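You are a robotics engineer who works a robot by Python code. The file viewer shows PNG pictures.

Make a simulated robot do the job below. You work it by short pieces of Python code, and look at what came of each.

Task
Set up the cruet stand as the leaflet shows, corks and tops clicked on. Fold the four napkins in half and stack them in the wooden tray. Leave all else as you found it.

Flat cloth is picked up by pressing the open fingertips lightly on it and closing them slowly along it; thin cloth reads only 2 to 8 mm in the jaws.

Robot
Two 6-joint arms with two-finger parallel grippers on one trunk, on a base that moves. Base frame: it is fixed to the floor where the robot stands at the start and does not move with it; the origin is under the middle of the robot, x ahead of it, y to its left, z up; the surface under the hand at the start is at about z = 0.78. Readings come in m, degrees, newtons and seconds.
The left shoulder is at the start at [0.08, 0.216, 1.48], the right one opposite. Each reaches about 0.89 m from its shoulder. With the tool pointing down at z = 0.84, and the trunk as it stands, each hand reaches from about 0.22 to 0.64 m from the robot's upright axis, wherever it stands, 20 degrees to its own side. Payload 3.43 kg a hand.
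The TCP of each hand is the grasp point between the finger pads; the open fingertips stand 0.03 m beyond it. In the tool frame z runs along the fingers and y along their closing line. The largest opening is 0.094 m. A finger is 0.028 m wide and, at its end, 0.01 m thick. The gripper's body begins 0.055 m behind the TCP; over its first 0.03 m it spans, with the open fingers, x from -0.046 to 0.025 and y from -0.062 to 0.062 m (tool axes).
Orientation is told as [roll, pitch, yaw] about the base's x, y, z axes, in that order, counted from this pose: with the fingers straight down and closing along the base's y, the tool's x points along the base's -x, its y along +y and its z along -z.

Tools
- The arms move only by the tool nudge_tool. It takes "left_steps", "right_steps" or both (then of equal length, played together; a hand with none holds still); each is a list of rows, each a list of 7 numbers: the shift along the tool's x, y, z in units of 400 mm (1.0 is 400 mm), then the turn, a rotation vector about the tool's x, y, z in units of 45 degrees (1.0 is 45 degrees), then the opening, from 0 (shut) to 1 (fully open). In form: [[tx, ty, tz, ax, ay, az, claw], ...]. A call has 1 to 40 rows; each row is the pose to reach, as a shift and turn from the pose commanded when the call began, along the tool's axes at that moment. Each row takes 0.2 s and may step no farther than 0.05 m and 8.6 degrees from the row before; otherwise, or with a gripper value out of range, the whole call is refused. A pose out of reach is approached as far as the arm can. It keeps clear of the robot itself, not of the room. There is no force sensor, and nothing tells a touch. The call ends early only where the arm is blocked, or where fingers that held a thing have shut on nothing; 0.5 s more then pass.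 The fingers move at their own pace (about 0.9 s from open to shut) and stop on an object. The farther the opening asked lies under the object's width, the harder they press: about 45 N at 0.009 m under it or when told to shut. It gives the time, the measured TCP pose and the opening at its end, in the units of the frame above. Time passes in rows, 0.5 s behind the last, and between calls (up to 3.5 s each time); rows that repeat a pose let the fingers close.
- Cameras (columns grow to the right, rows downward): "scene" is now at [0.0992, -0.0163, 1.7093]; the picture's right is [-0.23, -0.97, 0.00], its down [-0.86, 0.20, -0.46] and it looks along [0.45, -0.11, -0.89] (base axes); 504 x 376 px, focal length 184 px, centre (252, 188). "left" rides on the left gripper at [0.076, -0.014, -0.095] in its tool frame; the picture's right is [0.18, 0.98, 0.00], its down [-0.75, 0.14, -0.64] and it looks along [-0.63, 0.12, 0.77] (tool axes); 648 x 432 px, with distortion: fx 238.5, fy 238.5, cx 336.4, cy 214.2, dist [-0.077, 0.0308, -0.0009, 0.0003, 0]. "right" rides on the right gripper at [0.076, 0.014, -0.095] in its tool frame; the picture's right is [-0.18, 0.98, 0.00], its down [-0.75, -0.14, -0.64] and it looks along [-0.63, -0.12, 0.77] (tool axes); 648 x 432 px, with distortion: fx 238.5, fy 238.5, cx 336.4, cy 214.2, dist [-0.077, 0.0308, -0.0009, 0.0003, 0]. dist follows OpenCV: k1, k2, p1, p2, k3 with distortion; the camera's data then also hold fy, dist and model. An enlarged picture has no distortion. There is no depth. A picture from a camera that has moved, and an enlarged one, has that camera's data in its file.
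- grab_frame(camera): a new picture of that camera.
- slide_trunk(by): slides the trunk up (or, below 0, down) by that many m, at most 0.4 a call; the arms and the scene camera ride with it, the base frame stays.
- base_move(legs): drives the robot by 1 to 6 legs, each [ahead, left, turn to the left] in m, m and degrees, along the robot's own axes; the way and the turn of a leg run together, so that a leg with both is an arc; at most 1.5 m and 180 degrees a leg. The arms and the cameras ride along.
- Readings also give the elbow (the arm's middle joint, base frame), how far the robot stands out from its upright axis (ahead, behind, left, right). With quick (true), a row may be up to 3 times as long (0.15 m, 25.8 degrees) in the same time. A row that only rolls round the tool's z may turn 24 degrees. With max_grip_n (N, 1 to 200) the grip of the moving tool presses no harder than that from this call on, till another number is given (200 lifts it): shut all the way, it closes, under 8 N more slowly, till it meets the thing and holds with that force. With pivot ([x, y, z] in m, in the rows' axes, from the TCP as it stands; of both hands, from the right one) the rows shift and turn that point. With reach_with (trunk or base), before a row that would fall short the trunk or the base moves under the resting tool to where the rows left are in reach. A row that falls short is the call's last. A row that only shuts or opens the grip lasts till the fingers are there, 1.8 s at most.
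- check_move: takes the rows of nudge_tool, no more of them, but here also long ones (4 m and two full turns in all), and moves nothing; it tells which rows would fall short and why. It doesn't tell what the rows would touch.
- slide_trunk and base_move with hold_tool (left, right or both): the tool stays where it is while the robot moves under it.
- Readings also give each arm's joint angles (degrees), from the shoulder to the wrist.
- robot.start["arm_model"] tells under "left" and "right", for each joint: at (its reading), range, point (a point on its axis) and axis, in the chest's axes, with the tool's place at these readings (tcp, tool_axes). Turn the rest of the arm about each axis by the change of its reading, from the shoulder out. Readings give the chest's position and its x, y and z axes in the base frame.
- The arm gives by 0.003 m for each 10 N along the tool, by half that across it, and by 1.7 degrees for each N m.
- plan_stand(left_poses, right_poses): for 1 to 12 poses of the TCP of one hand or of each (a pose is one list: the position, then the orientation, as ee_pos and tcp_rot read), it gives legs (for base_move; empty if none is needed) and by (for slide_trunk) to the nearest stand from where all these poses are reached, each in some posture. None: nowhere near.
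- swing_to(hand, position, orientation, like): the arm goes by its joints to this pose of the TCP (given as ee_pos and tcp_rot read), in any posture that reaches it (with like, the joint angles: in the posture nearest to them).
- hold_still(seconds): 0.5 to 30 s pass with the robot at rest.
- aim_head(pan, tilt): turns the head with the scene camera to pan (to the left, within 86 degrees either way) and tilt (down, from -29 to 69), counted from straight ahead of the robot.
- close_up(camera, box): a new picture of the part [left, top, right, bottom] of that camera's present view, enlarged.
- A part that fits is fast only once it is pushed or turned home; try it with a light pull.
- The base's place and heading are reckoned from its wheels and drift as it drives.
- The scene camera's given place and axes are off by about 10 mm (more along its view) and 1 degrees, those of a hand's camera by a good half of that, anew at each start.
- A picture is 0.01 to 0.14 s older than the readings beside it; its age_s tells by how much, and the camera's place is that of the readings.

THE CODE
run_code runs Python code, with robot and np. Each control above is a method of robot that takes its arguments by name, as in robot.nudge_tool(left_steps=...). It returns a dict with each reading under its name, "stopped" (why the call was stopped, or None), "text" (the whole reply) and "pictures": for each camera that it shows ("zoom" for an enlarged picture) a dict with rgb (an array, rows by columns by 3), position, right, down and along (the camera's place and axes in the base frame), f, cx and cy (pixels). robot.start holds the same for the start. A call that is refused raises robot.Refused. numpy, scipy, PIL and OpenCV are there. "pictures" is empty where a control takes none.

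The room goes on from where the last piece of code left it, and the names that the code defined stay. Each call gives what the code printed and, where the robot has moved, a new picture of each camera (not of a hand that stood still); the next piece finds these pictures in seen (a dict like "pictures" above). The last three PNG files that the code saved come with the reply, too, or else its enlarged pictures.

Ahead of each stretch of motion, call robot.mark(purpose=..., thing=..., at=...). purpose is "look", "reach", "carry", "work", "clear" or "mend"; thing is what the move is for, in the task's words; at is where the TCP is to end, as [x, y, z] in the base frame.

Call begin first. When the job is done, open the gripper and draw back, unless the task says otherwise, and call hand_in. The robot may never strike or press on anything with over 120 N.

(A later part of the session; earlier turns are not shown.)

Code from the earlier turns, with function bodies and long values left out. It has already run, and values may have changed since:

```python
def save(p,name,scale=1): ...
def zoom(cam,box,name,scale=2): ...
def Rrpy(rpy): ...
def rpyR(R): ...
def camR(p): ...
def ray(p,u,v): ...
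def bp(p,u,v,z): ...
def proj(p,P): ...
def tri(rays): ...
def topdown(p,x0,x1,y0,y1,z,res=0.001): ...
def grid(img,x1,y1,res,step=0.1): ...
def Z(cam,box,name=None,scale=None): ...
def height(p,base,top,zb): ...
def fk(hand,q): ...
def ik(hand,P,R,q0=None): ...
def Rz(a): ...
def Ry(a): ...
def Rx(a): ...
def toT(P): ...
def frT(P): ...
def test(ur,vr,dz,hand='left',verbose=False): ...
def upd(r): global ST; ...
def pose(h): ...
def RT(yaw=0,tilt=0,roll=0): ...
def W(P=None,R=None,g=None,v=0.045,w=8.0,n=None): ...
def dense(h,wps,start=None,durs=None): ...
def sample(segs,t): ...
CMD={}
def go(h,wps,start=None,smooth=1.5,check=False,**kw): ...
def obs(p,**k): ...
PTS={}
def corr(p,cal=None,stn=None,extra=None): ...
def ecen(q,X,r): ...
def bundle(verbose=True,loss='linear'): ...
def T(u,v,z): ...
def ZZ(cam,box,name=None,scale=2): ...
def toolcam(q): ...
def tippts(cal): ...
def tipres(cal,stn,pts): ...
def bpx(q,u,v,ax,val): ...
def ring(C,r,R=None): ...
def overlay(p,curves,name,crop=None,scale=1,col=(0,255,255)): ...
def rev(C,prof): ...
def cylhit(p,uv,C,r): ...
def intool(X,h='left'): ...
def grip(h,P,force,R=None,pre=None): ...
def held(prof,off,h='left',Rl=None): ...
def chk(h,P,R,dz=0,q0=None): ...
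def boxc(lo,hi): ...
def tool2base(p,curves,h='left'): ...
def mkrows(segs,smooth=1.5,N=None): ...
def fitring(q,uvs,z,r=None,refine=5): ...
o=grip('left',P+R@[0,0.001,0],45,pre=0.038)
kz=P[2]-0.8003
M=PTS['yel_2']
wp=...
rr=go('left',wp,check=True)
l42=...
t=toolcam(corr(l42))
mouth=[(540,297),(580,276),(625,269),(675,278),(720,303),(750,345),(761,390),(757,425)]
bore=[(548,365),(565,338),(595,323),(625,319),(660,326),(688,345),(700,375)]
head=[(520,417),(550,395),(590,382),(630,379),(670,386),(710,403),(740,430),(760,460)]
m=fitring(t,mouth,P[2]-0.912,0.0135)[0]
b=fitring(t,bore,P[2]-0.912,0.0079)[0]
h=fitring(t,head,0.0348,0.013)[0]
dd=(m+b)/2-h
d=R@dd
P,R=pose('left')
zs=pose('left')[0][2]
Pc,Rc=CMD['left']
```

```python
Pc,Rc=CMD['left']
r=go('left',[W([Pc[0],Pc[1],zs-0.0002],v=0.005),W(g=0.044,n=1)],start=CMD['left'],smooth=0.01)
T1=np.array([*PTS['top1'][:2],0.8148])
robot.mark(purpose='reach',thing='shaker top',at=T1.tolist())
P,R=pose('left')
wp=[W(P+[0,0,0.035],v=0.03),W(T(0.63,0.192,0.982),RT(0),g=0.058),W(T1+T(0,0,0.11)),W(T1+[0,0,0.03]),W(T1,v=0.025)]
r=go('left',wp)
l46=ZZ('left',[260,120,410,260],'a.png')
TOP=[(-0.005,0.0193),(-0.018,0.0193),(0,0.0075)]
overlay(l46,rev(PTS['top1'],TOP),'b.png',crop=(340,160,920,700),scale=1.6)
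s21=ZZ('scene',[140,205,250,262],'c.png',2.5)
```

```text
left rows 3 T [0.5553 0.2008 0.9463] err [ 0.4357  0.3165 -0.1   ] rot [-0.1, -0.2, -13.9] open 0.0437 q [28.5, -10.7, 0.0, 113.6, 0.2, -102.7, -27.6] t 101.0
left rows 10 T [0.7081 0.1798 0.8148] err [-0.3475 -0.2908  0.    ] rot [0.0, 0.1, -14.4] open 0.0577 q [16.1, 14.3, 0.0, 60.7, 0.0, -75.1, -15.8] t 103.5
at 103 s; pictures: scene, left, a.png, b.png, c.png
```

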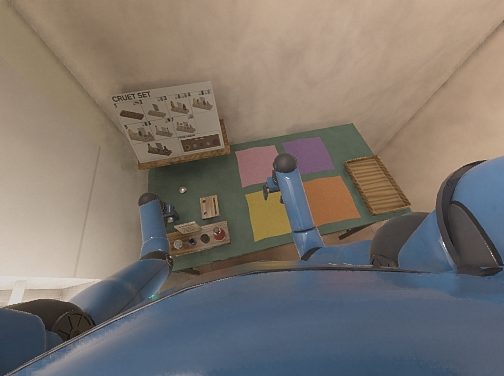

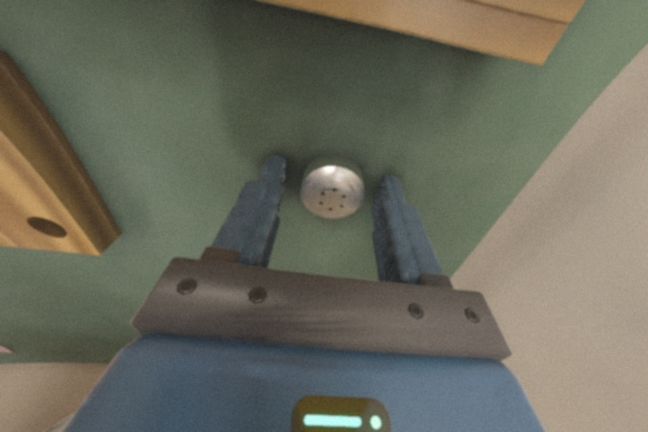

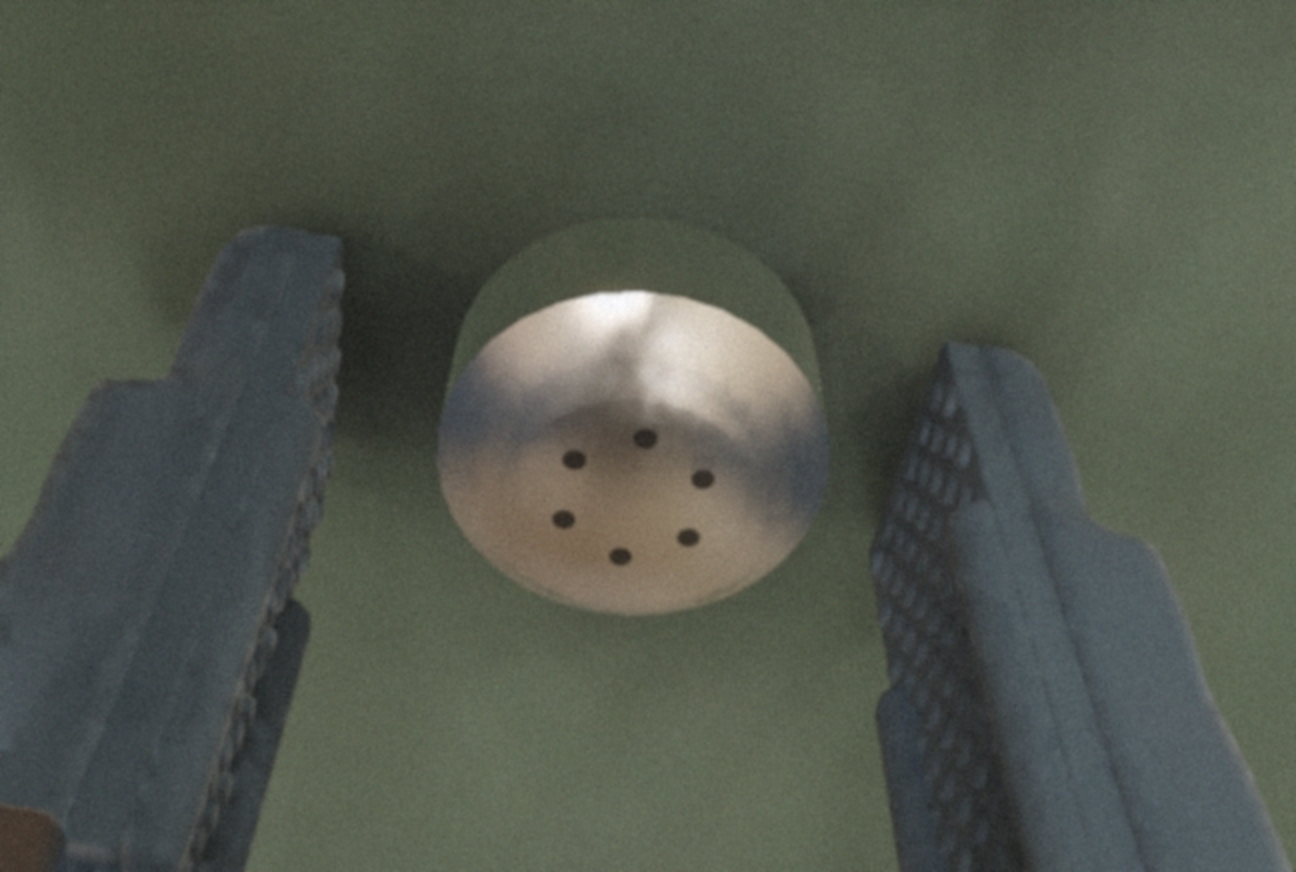

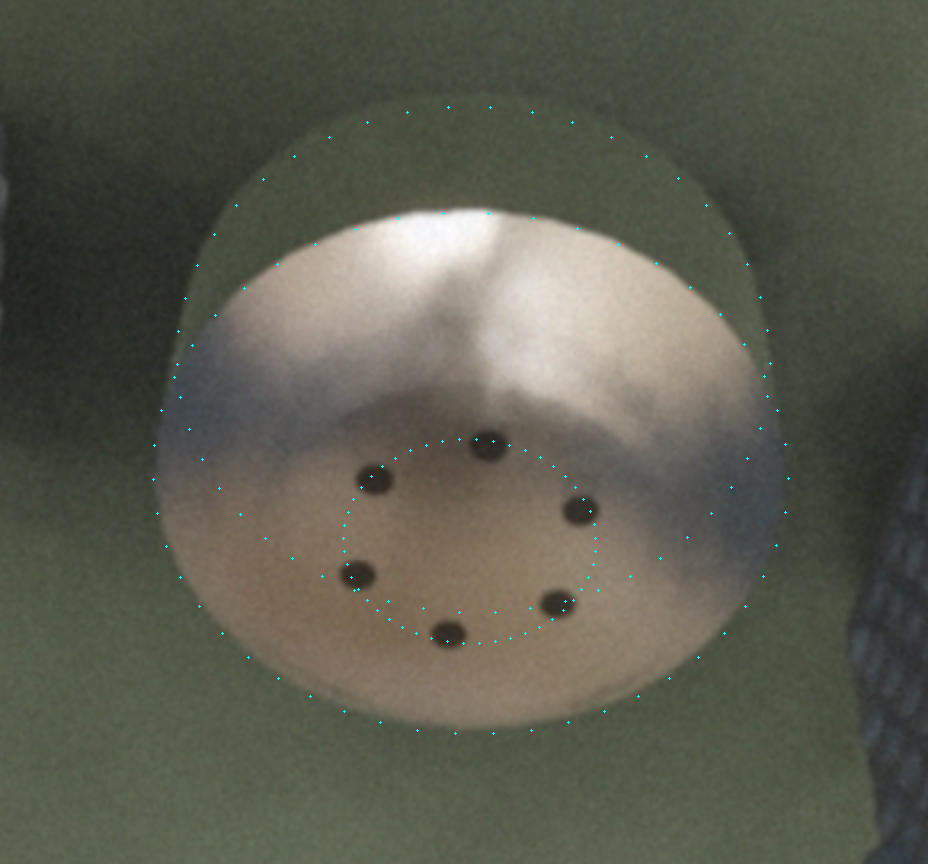

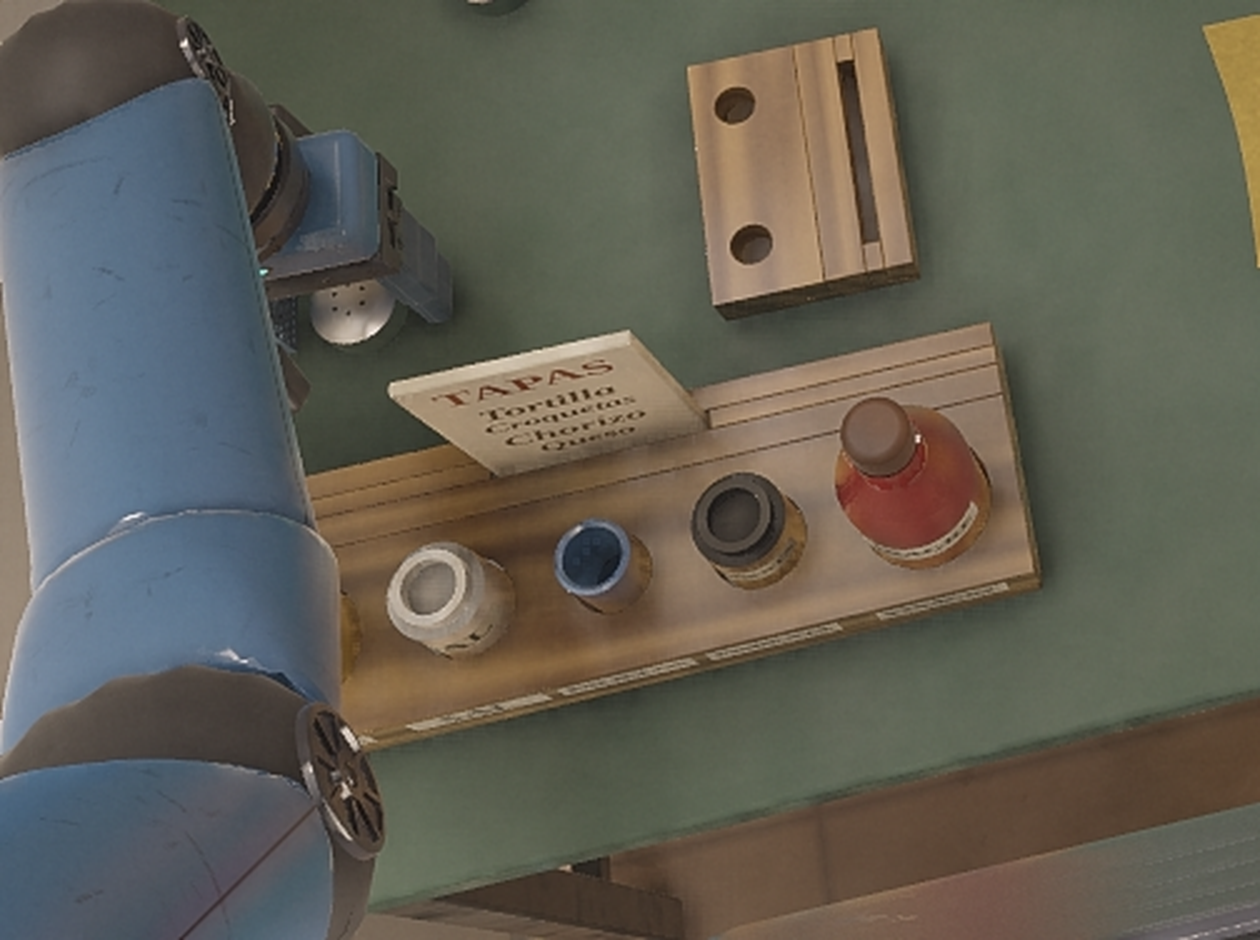

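```python
P,R=pose('left')
o=grip('left',P+T(0.0002,0.0004,-0.0005),45,pre=0.050)
assert 0.032<o<0.042
P,R=pose('left'); tz=P[2]-0.7777; print(tz)
M=PTS['salt_2']
robot.mark(purpose='carry',thing='shaker top',at=[M[0],M[1],0.848+tz])
wp=[W(P+[0,0,0.05],v=0.035),W(T(0.695,0.172,0.95),RT(0)),W(T(0.64,0.155,0.985)),W([M[0],M[1],0.982]),W([M[0],M[1],0.93],v=0.04),W([M[0],M[1],0.856+tz+0.018],v=0.015)]
rr=go('left',wp,check=True)
if 'every row is in reach' in rr['text']:
    r=go('left',wp)
    l47=ZZ('left',[275,115,395,235],'a.png')
    s22=ZZ('scene',[155,220,200,255],'b.png',2.5)
```

```text
grip [0.7079 0.1799 0.8144] 0.0367 104.6
0.036700000000000066
11 every row is in reach
left rows 11 T [0.5546 0.1287 0.9096] err [-0.6243 -0.279  -1.1   ] rot [0.0, -0.2, -13.9] open 0.0367 q [14.3, -15.1, 0.0, 110.8, 0.0, -95.5, -13.5] t 107.2
at 107 s; pictures: scene, left, a.png, b.png
```

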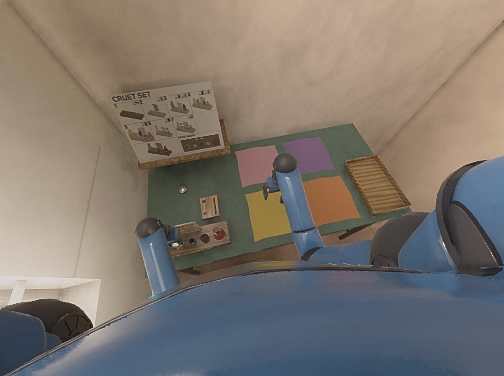

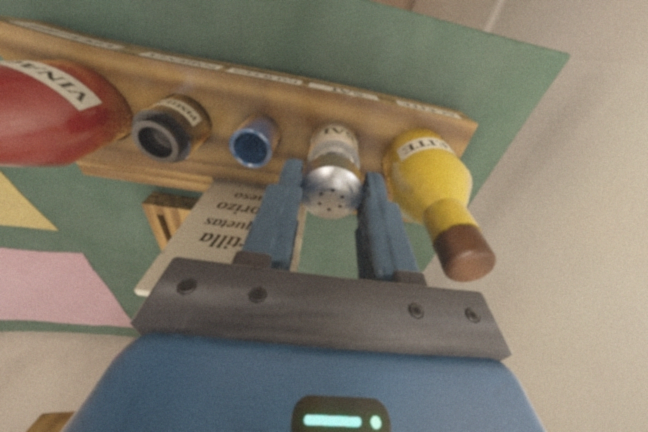

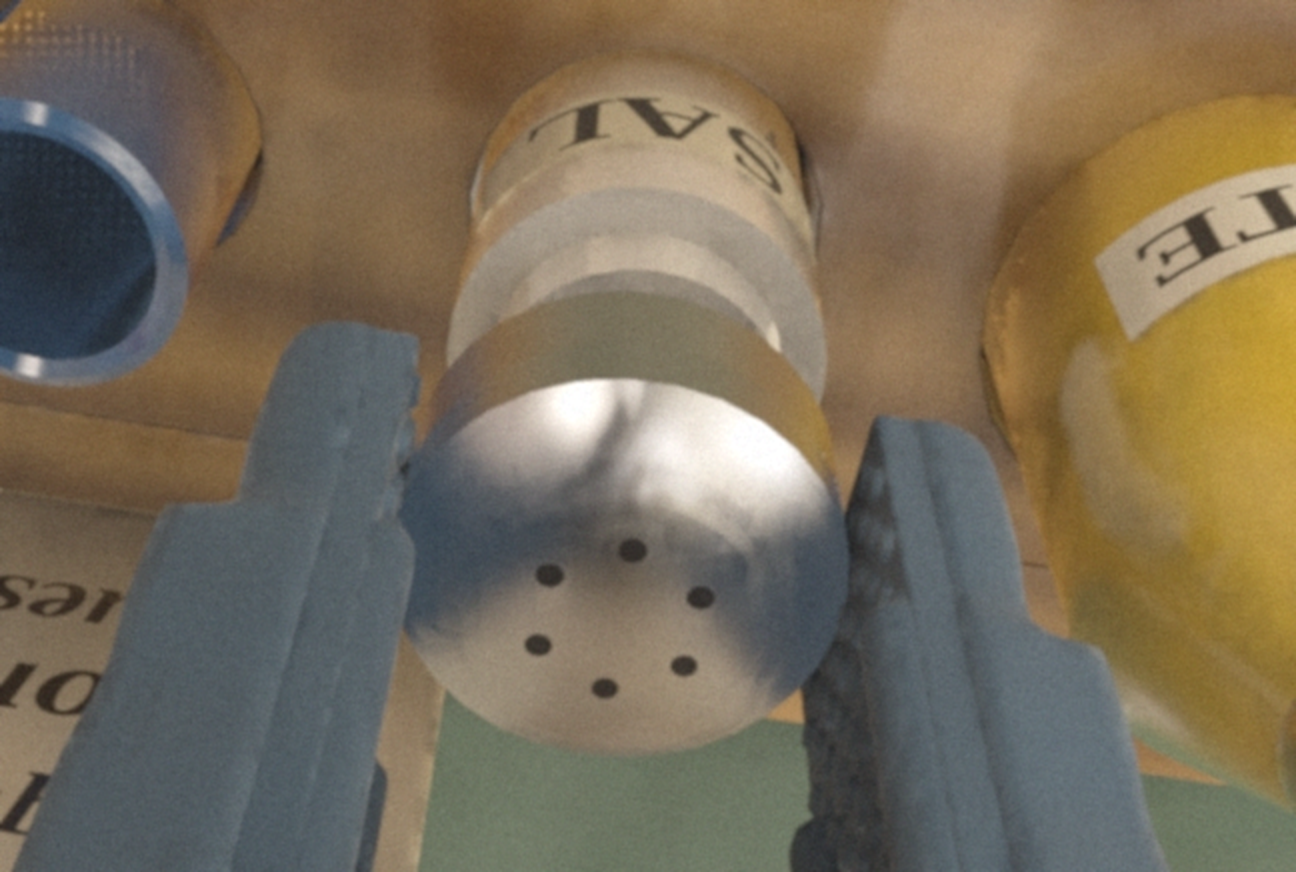

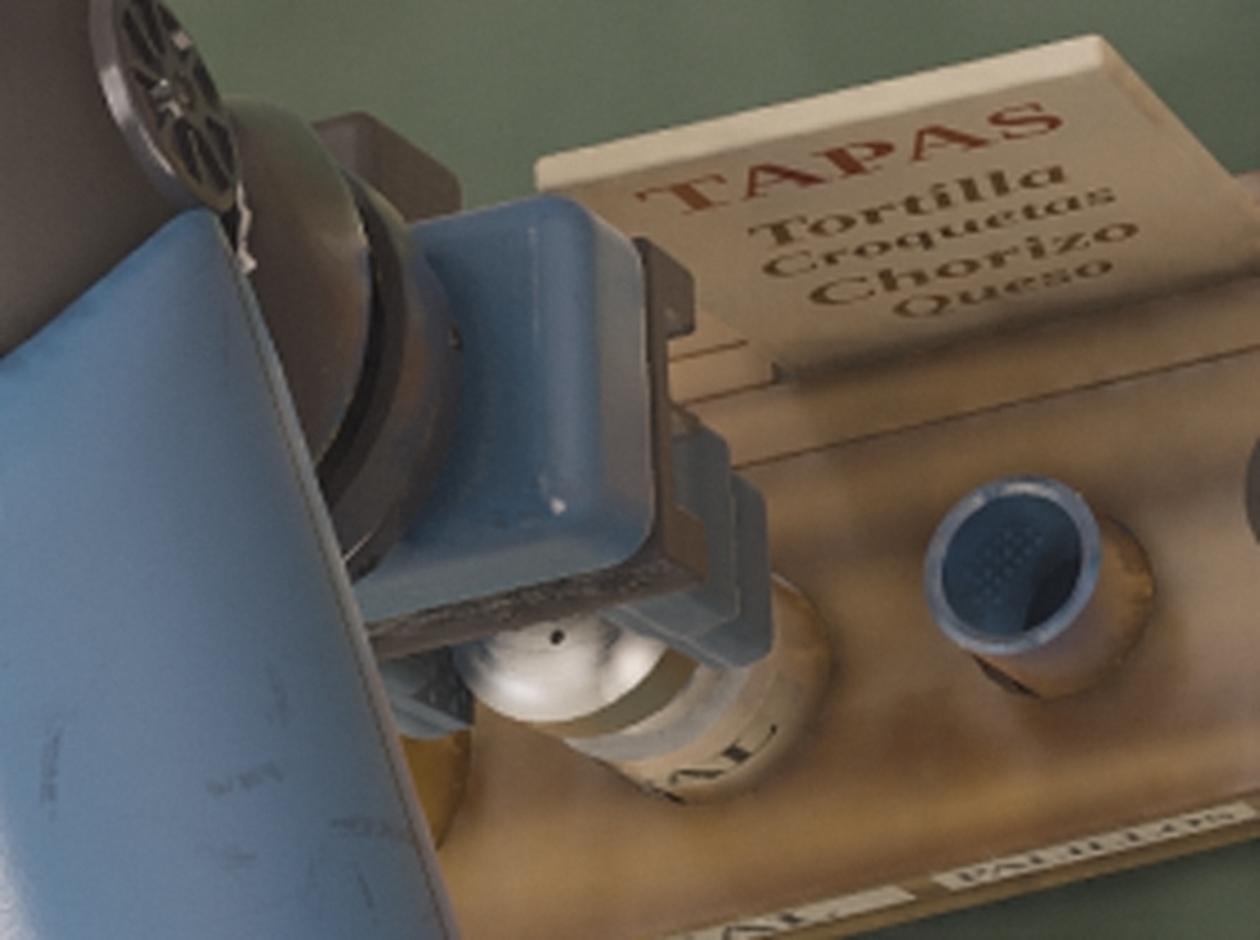

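```python
t=toolcam(corr(l47)); P,R=pose('left')
sh=[(447,355),(455,300),(490,245),(550,205),(630,186),(700,198),(770,240),(812,300),(827,360),(824,395)]
nk=[(550,294),(585,277),(630,270),(680,278),(725,300)]
tb=[(450,365),(490,328),(550,300),(620,291),(690,303),(750,335),(800,380),(822,415)]
tt=[(412,480),(440,440),(490,406),(560,382),(620,378),(690,390),(760,420),(815,468),(845,530),(846,600),(815,670),(740,730),(630,752),(530,738),(450,695),(408,630)]
def pr(n,a): print(n,np.round(a[0]*1000,2),round(a[1]*1000,2),round(a[2]*1000,2)); return a[0]
a1=pr('shoulder',fitring(t,sh,P[2]-0.848)); a1=pr('shoulder',fitring(t,sh,P[2]-0.848,0.0187)); a2=pr('neck',fitring(t,nk,P[2]-0.856,0.0147))
b1=pr('top rim',fitring(t,tt,0.0232)); b2=pr('top bottom',fitring(t,tb,0.037,b1[2]*0+0.0192))
print('dots',bp(t,618,619,0.0182)*1000)
```

```text
shoulder [-1.19  0.41 61.6 ] 19.26 0.13
shoulder [-0.54  0.28 61.6 ] 18.7 0.34
neck [-1.28  0.29 53.6 ] 14.7 0.08
top rim [-0.15 -0.7  23.2 ] 19.11 0.19
top bottom [-0.06 -0.94 37.  ] 19.2 0.14
dots [-0.2617 -0.7018 18.2   ]
at 107 s; pictures: none, as the robot has not moved
```

```python
robot.mark(purpose='work',thing='shaker top',at=[M[0],M[1],0.8847])
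d=R@np.array([-0.00095,0.00105,0]); d[2]=0
r=go('left',[W(P+d+[0,0,-0.009],v=0.006),W(P+d+[0,0,-0.0225],v=0.004)],smooth=0.6)
l48=ZZ('left',[275,115,395,235],'a.png')
s23=ZZ('scene',[160,228,190,251],'b.png',2)
```

```text
left rows 6 T [0.5559 0.1299 0.8879] err [0.3859 0.21   0.8   ] rot [0.0, -0.1, -13.9] open 0.0367 q [14.5, -14.8, 0.0, 106.6, 0.0, -91.7, -13.7] t 108.7
at 109 s; pictures: scene, left, a.png, b.png
```

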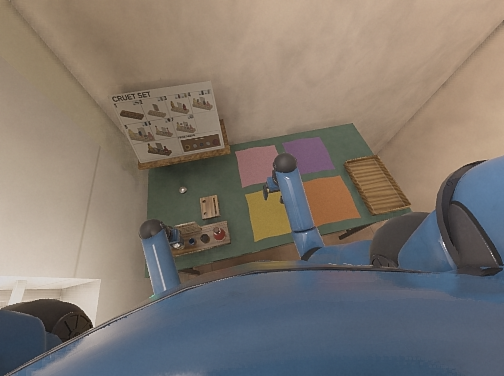

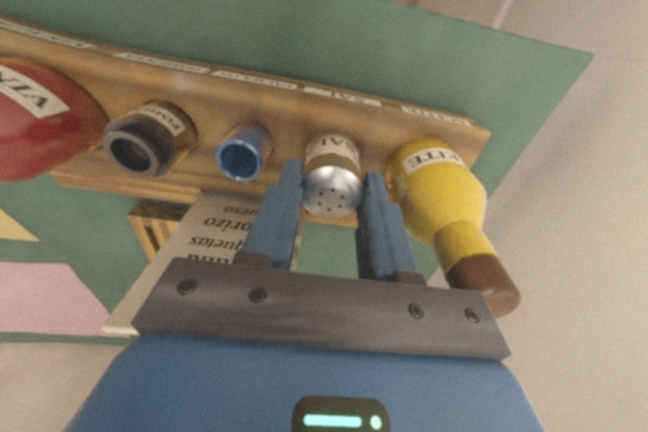

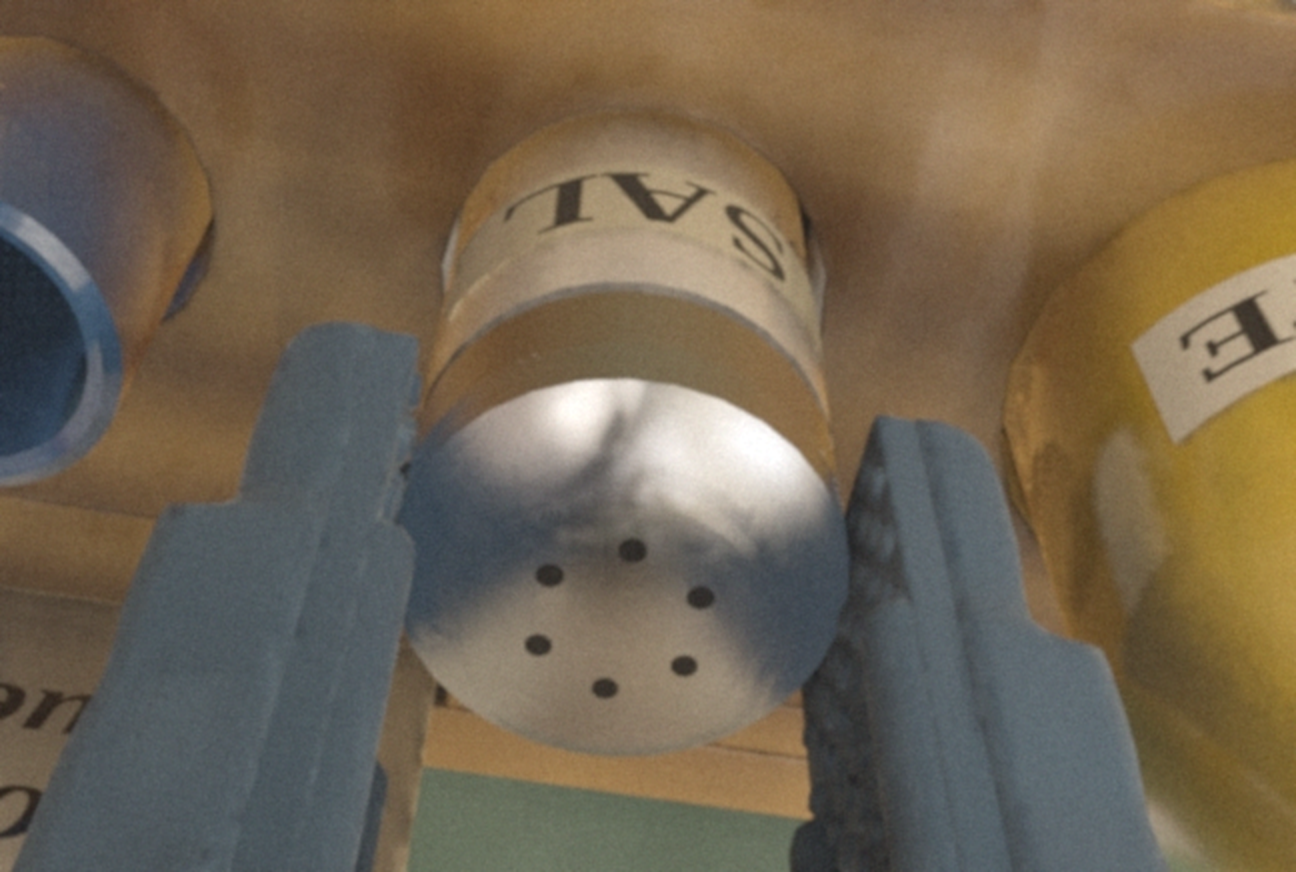

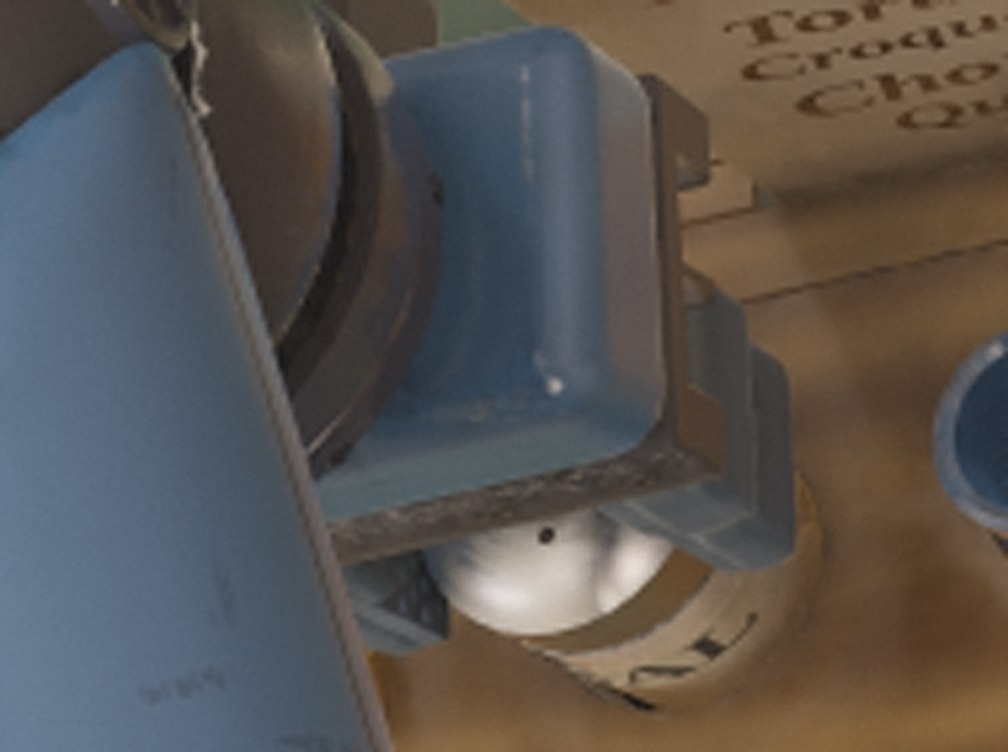

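```python
Pc,Rc=CMD['left']
r=go('left',[W([Pc[0],Pc[1],0.8702],v=0.004)],start=CMD['left'],smooth=0.6)
zs=pose('left')[0][2]
l49=ZZ('left',[275,115,395,235],'a.png')
Pc,Rc=CMD['left']
r=go('left',[W([Pc[0],Pc[1],zs],v=0.008),W([Pc[0],Pc[1],zs+0.007],v=0.005)],start=CMD['left'],smooth=0.4)
l50=ZZ('left',[275,115,395,235],'b.png')
```

```text
left rows 5 T [0.5563 0.1298 0.8827] err [ 0.7257  0.0897 12.5   ] rot [0.2, -0.5, -13.8] open 0.0371 q [14.6, -14.4, 0.0, 105.1, 0.0, -90.3, -13.6] t 109.9
left rows 4 T [0.5563 0.1295 0.8904] err [ 0.7993 -0.2011  0.7   ] rot [0.0, -0.2, -13.9] open 0.0367 q [14.4, -14.8, 0.0, 107.0, 0.0, -92.1, -13.6] t 111.2
at 111 s; pictures: scene, a.png, b.png
```

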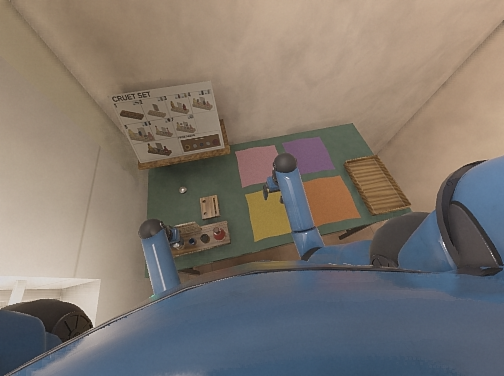

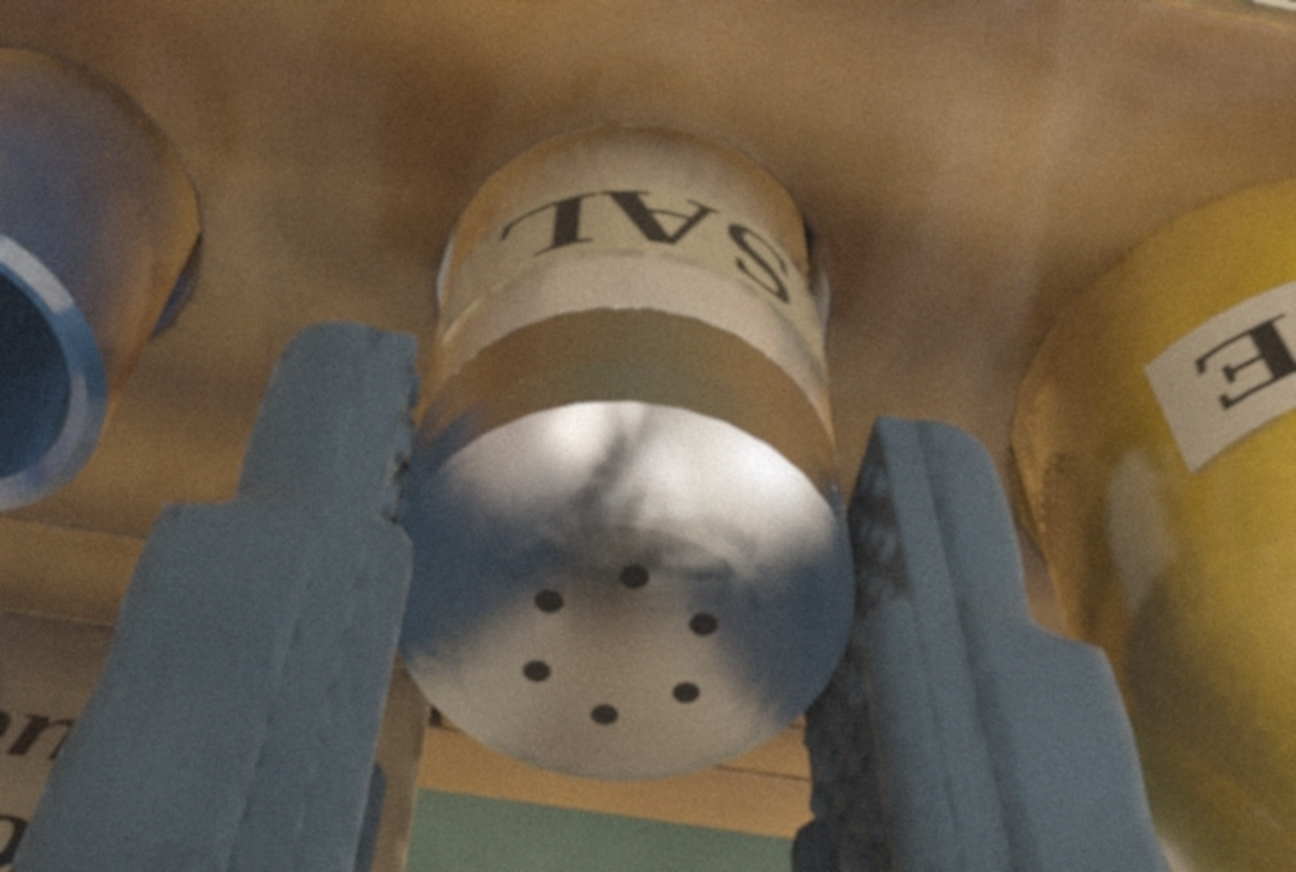

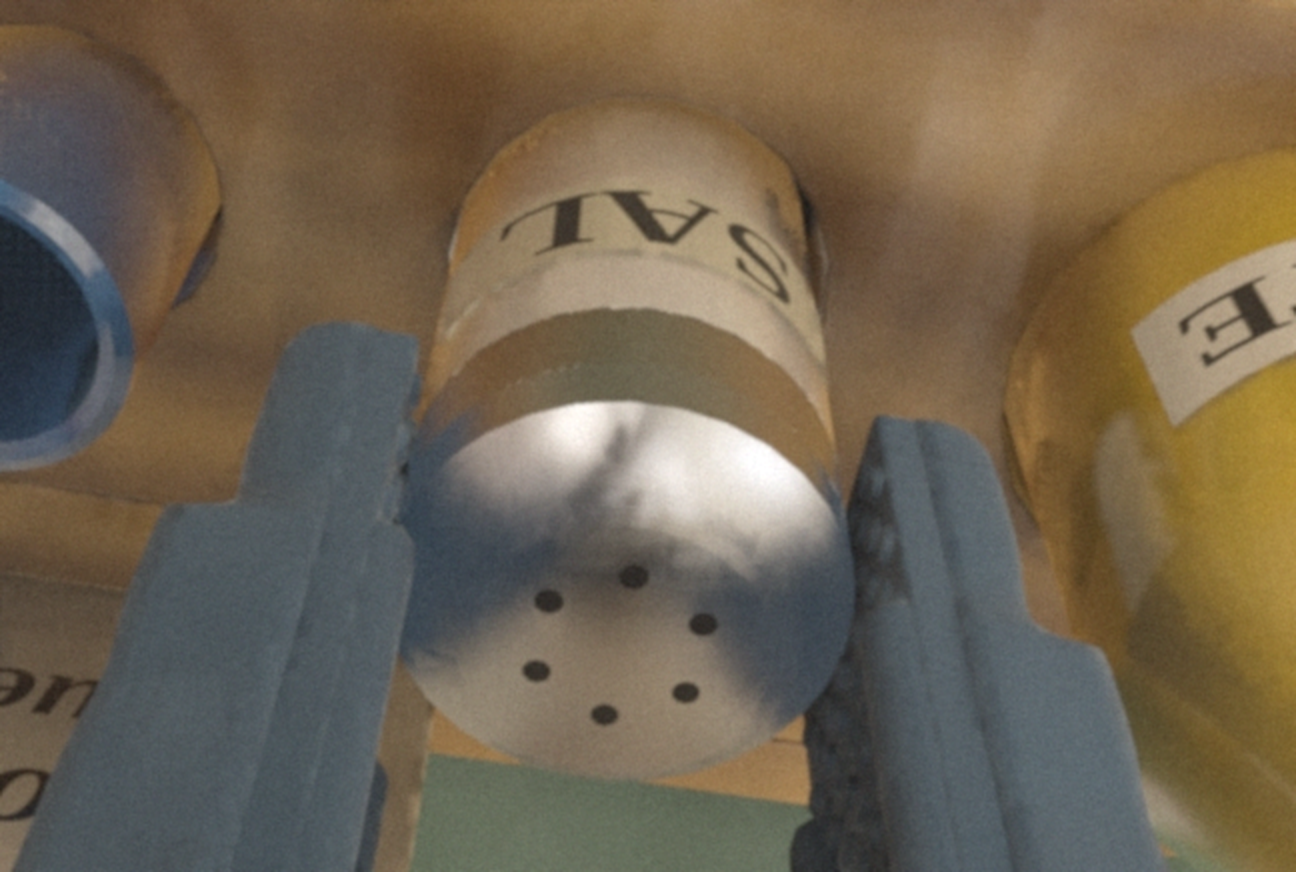

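```python
Pc,Rc=CMD['left']
r=go('left',[W([Pc[0],Pc[1],zs-0.0005],v=0.005),W(g=0.044,n=1)],start=CMD['left'],smooth=0.01)
P,R=pose('left')
o=grip('left',P+[0,0,0.0055],20)
P,R=pose('left'); zs=P[2]
l51=ZZ('left',[275,115,395,235],'a.png')
r=go('left',[W(P+[0,0,0.006],v=0.005)],smooth=0.4)
l52=ZZ('left',[275,115,395,235],'b.png')
```

```text
left rows 3 T [0.5562 0.1301 0.8827] err [0.6522 0.3806 0.5   ] rot [0.1, -0.2, -13.9] open 0.0437 q [14.5, -14.7, 0.0, 105.6, 0.0, -90.6, -13.7] t 112.2
grip [0.5562 0.1302 0.8886] 0.0371 113.7
left rows 2 T [0.5573 0.13   0.8934] err [ 1.189  -0.2149 -1.2   ] rot [0.1, -0.2, -13.9] open 0.0371 q [14.4, -14.7, 0.0, 107.5, 0.0, -92.6, -13.6] t 114.4
at 114 s; pictures: scene, left, a.png, b.png
```

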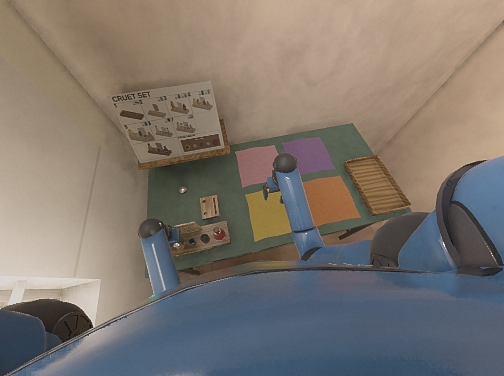

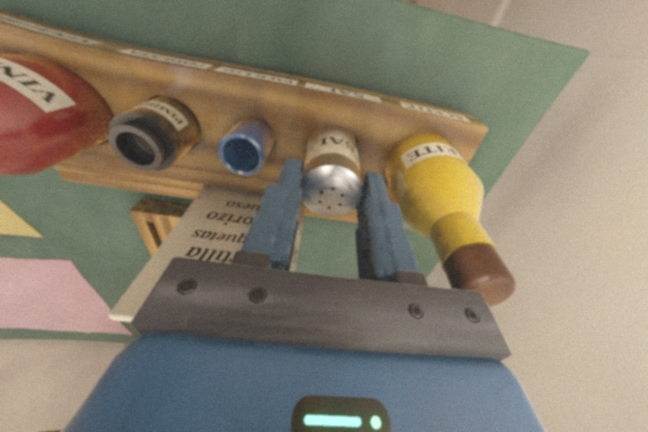

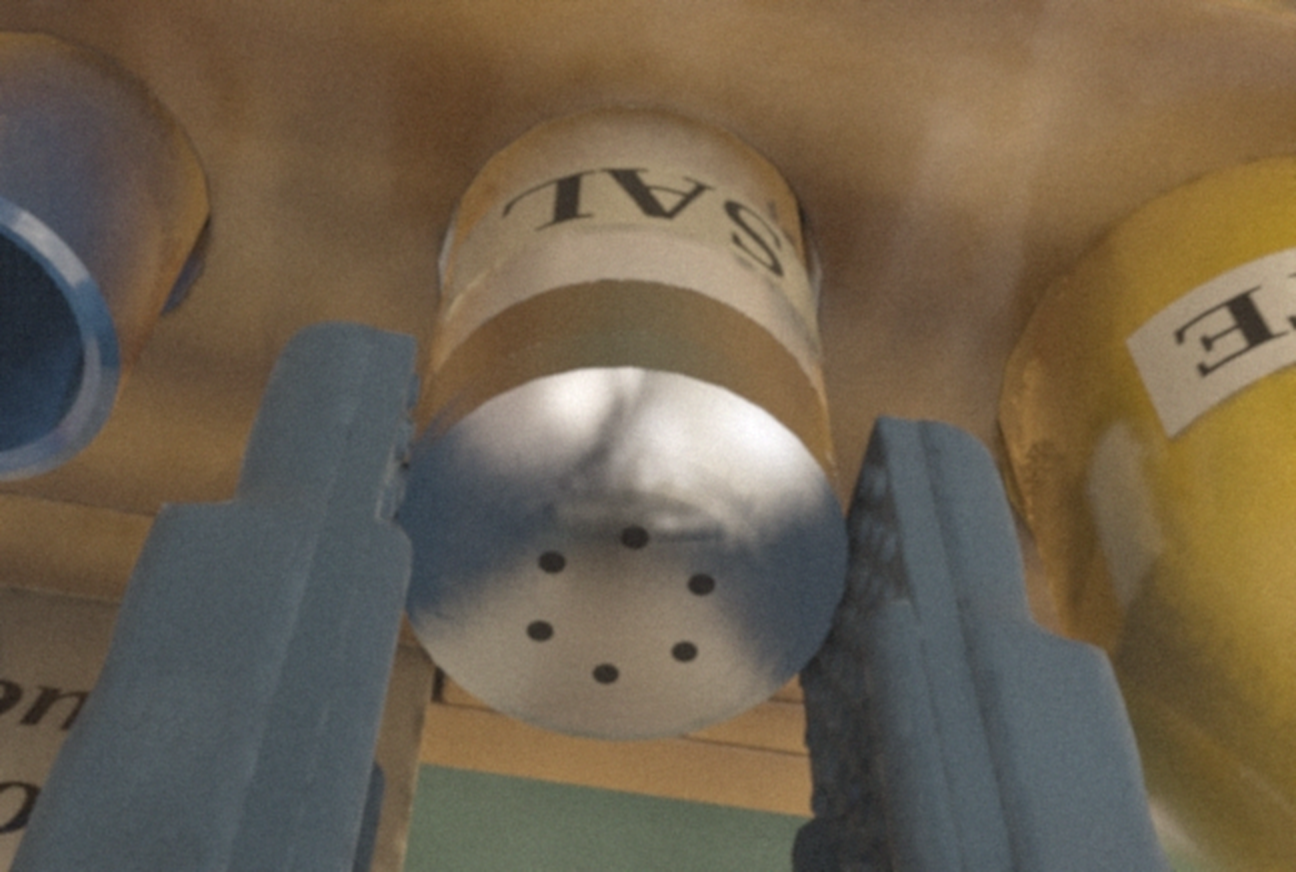

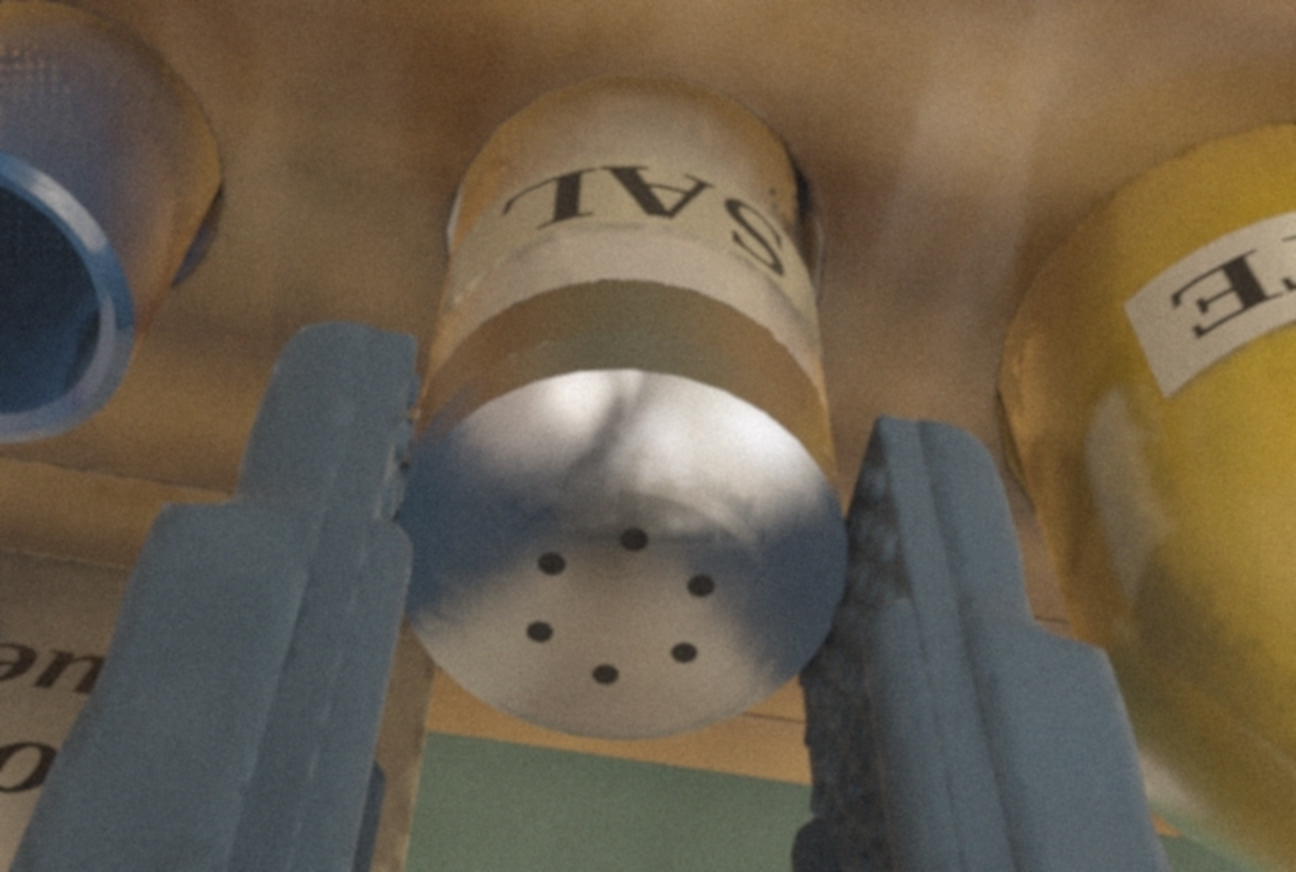

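```python
Pc,Rc=CMD['left']
r=go('left',[W([Pc[0],Pc[1],zs-0.0003]+T(-0.0007,0,0),v=0.005),W(g=0.046,n=1)],start=CMD['left'],smooth=0.01)
R2=RT(0,20); T2=np.array([*PTS['top2'][:2],0.8140])+T(-0.008,0,0)
robot.mark(purpose='reach',thing='shaker top',at=T2.tolist())
P,R=pose('left')
wp=[W(P+[0,0,0.06],v=0.04),W(T(0.565,0.13,0.988),RT(0,3)),W(T(0.70,0.125,0.985),RT(0,14),g=0.058),W(T2+T(-0.03,0,0.09),R2),W(T2+T(-0.006,0,0.025)),W(T2,v=0.025)]
rr=go('left',wp,check=True)
if 'every row is in reach' in rr['text']:
    r=go('left',wp)
    l53=ZZ('left',[260,120,410,260],'a.png')
    TOP=[(-0.005,0.0192),(-0.019,0.0192),(0,0.007)]
    overlay(l53,rev(PTS['top2'],TOP),'b.png',crop=(340,160,920,700),scale=1.6)
    s24=ZZ('scene',[140,205,250,262],'c.png',2.5)
```

```text
left rows 3 T [0.5562 0.1299 0.8875] err [ 0.7736 -0.2908 -0.8   ] rot [0.0, -0.1, -13.9] open 0.046 q [14.5, -14.7, 0.0, 106.5, 0.0, -91.7, -13.6] t 115.5
13 every row is in reach
left rows 13 T [0.858  0.1092 0.814 ] err [-0.4246 -1.4273  0.    ] rot [-0.1, -19.7, -14.3] open 0.0593 q [5.6, 34.7, 0.0, 24.1, 2.9, -39.2, -7.1] t 118.6
at 119 s; pictures: scene, left, a.png, b.png, c.png
```

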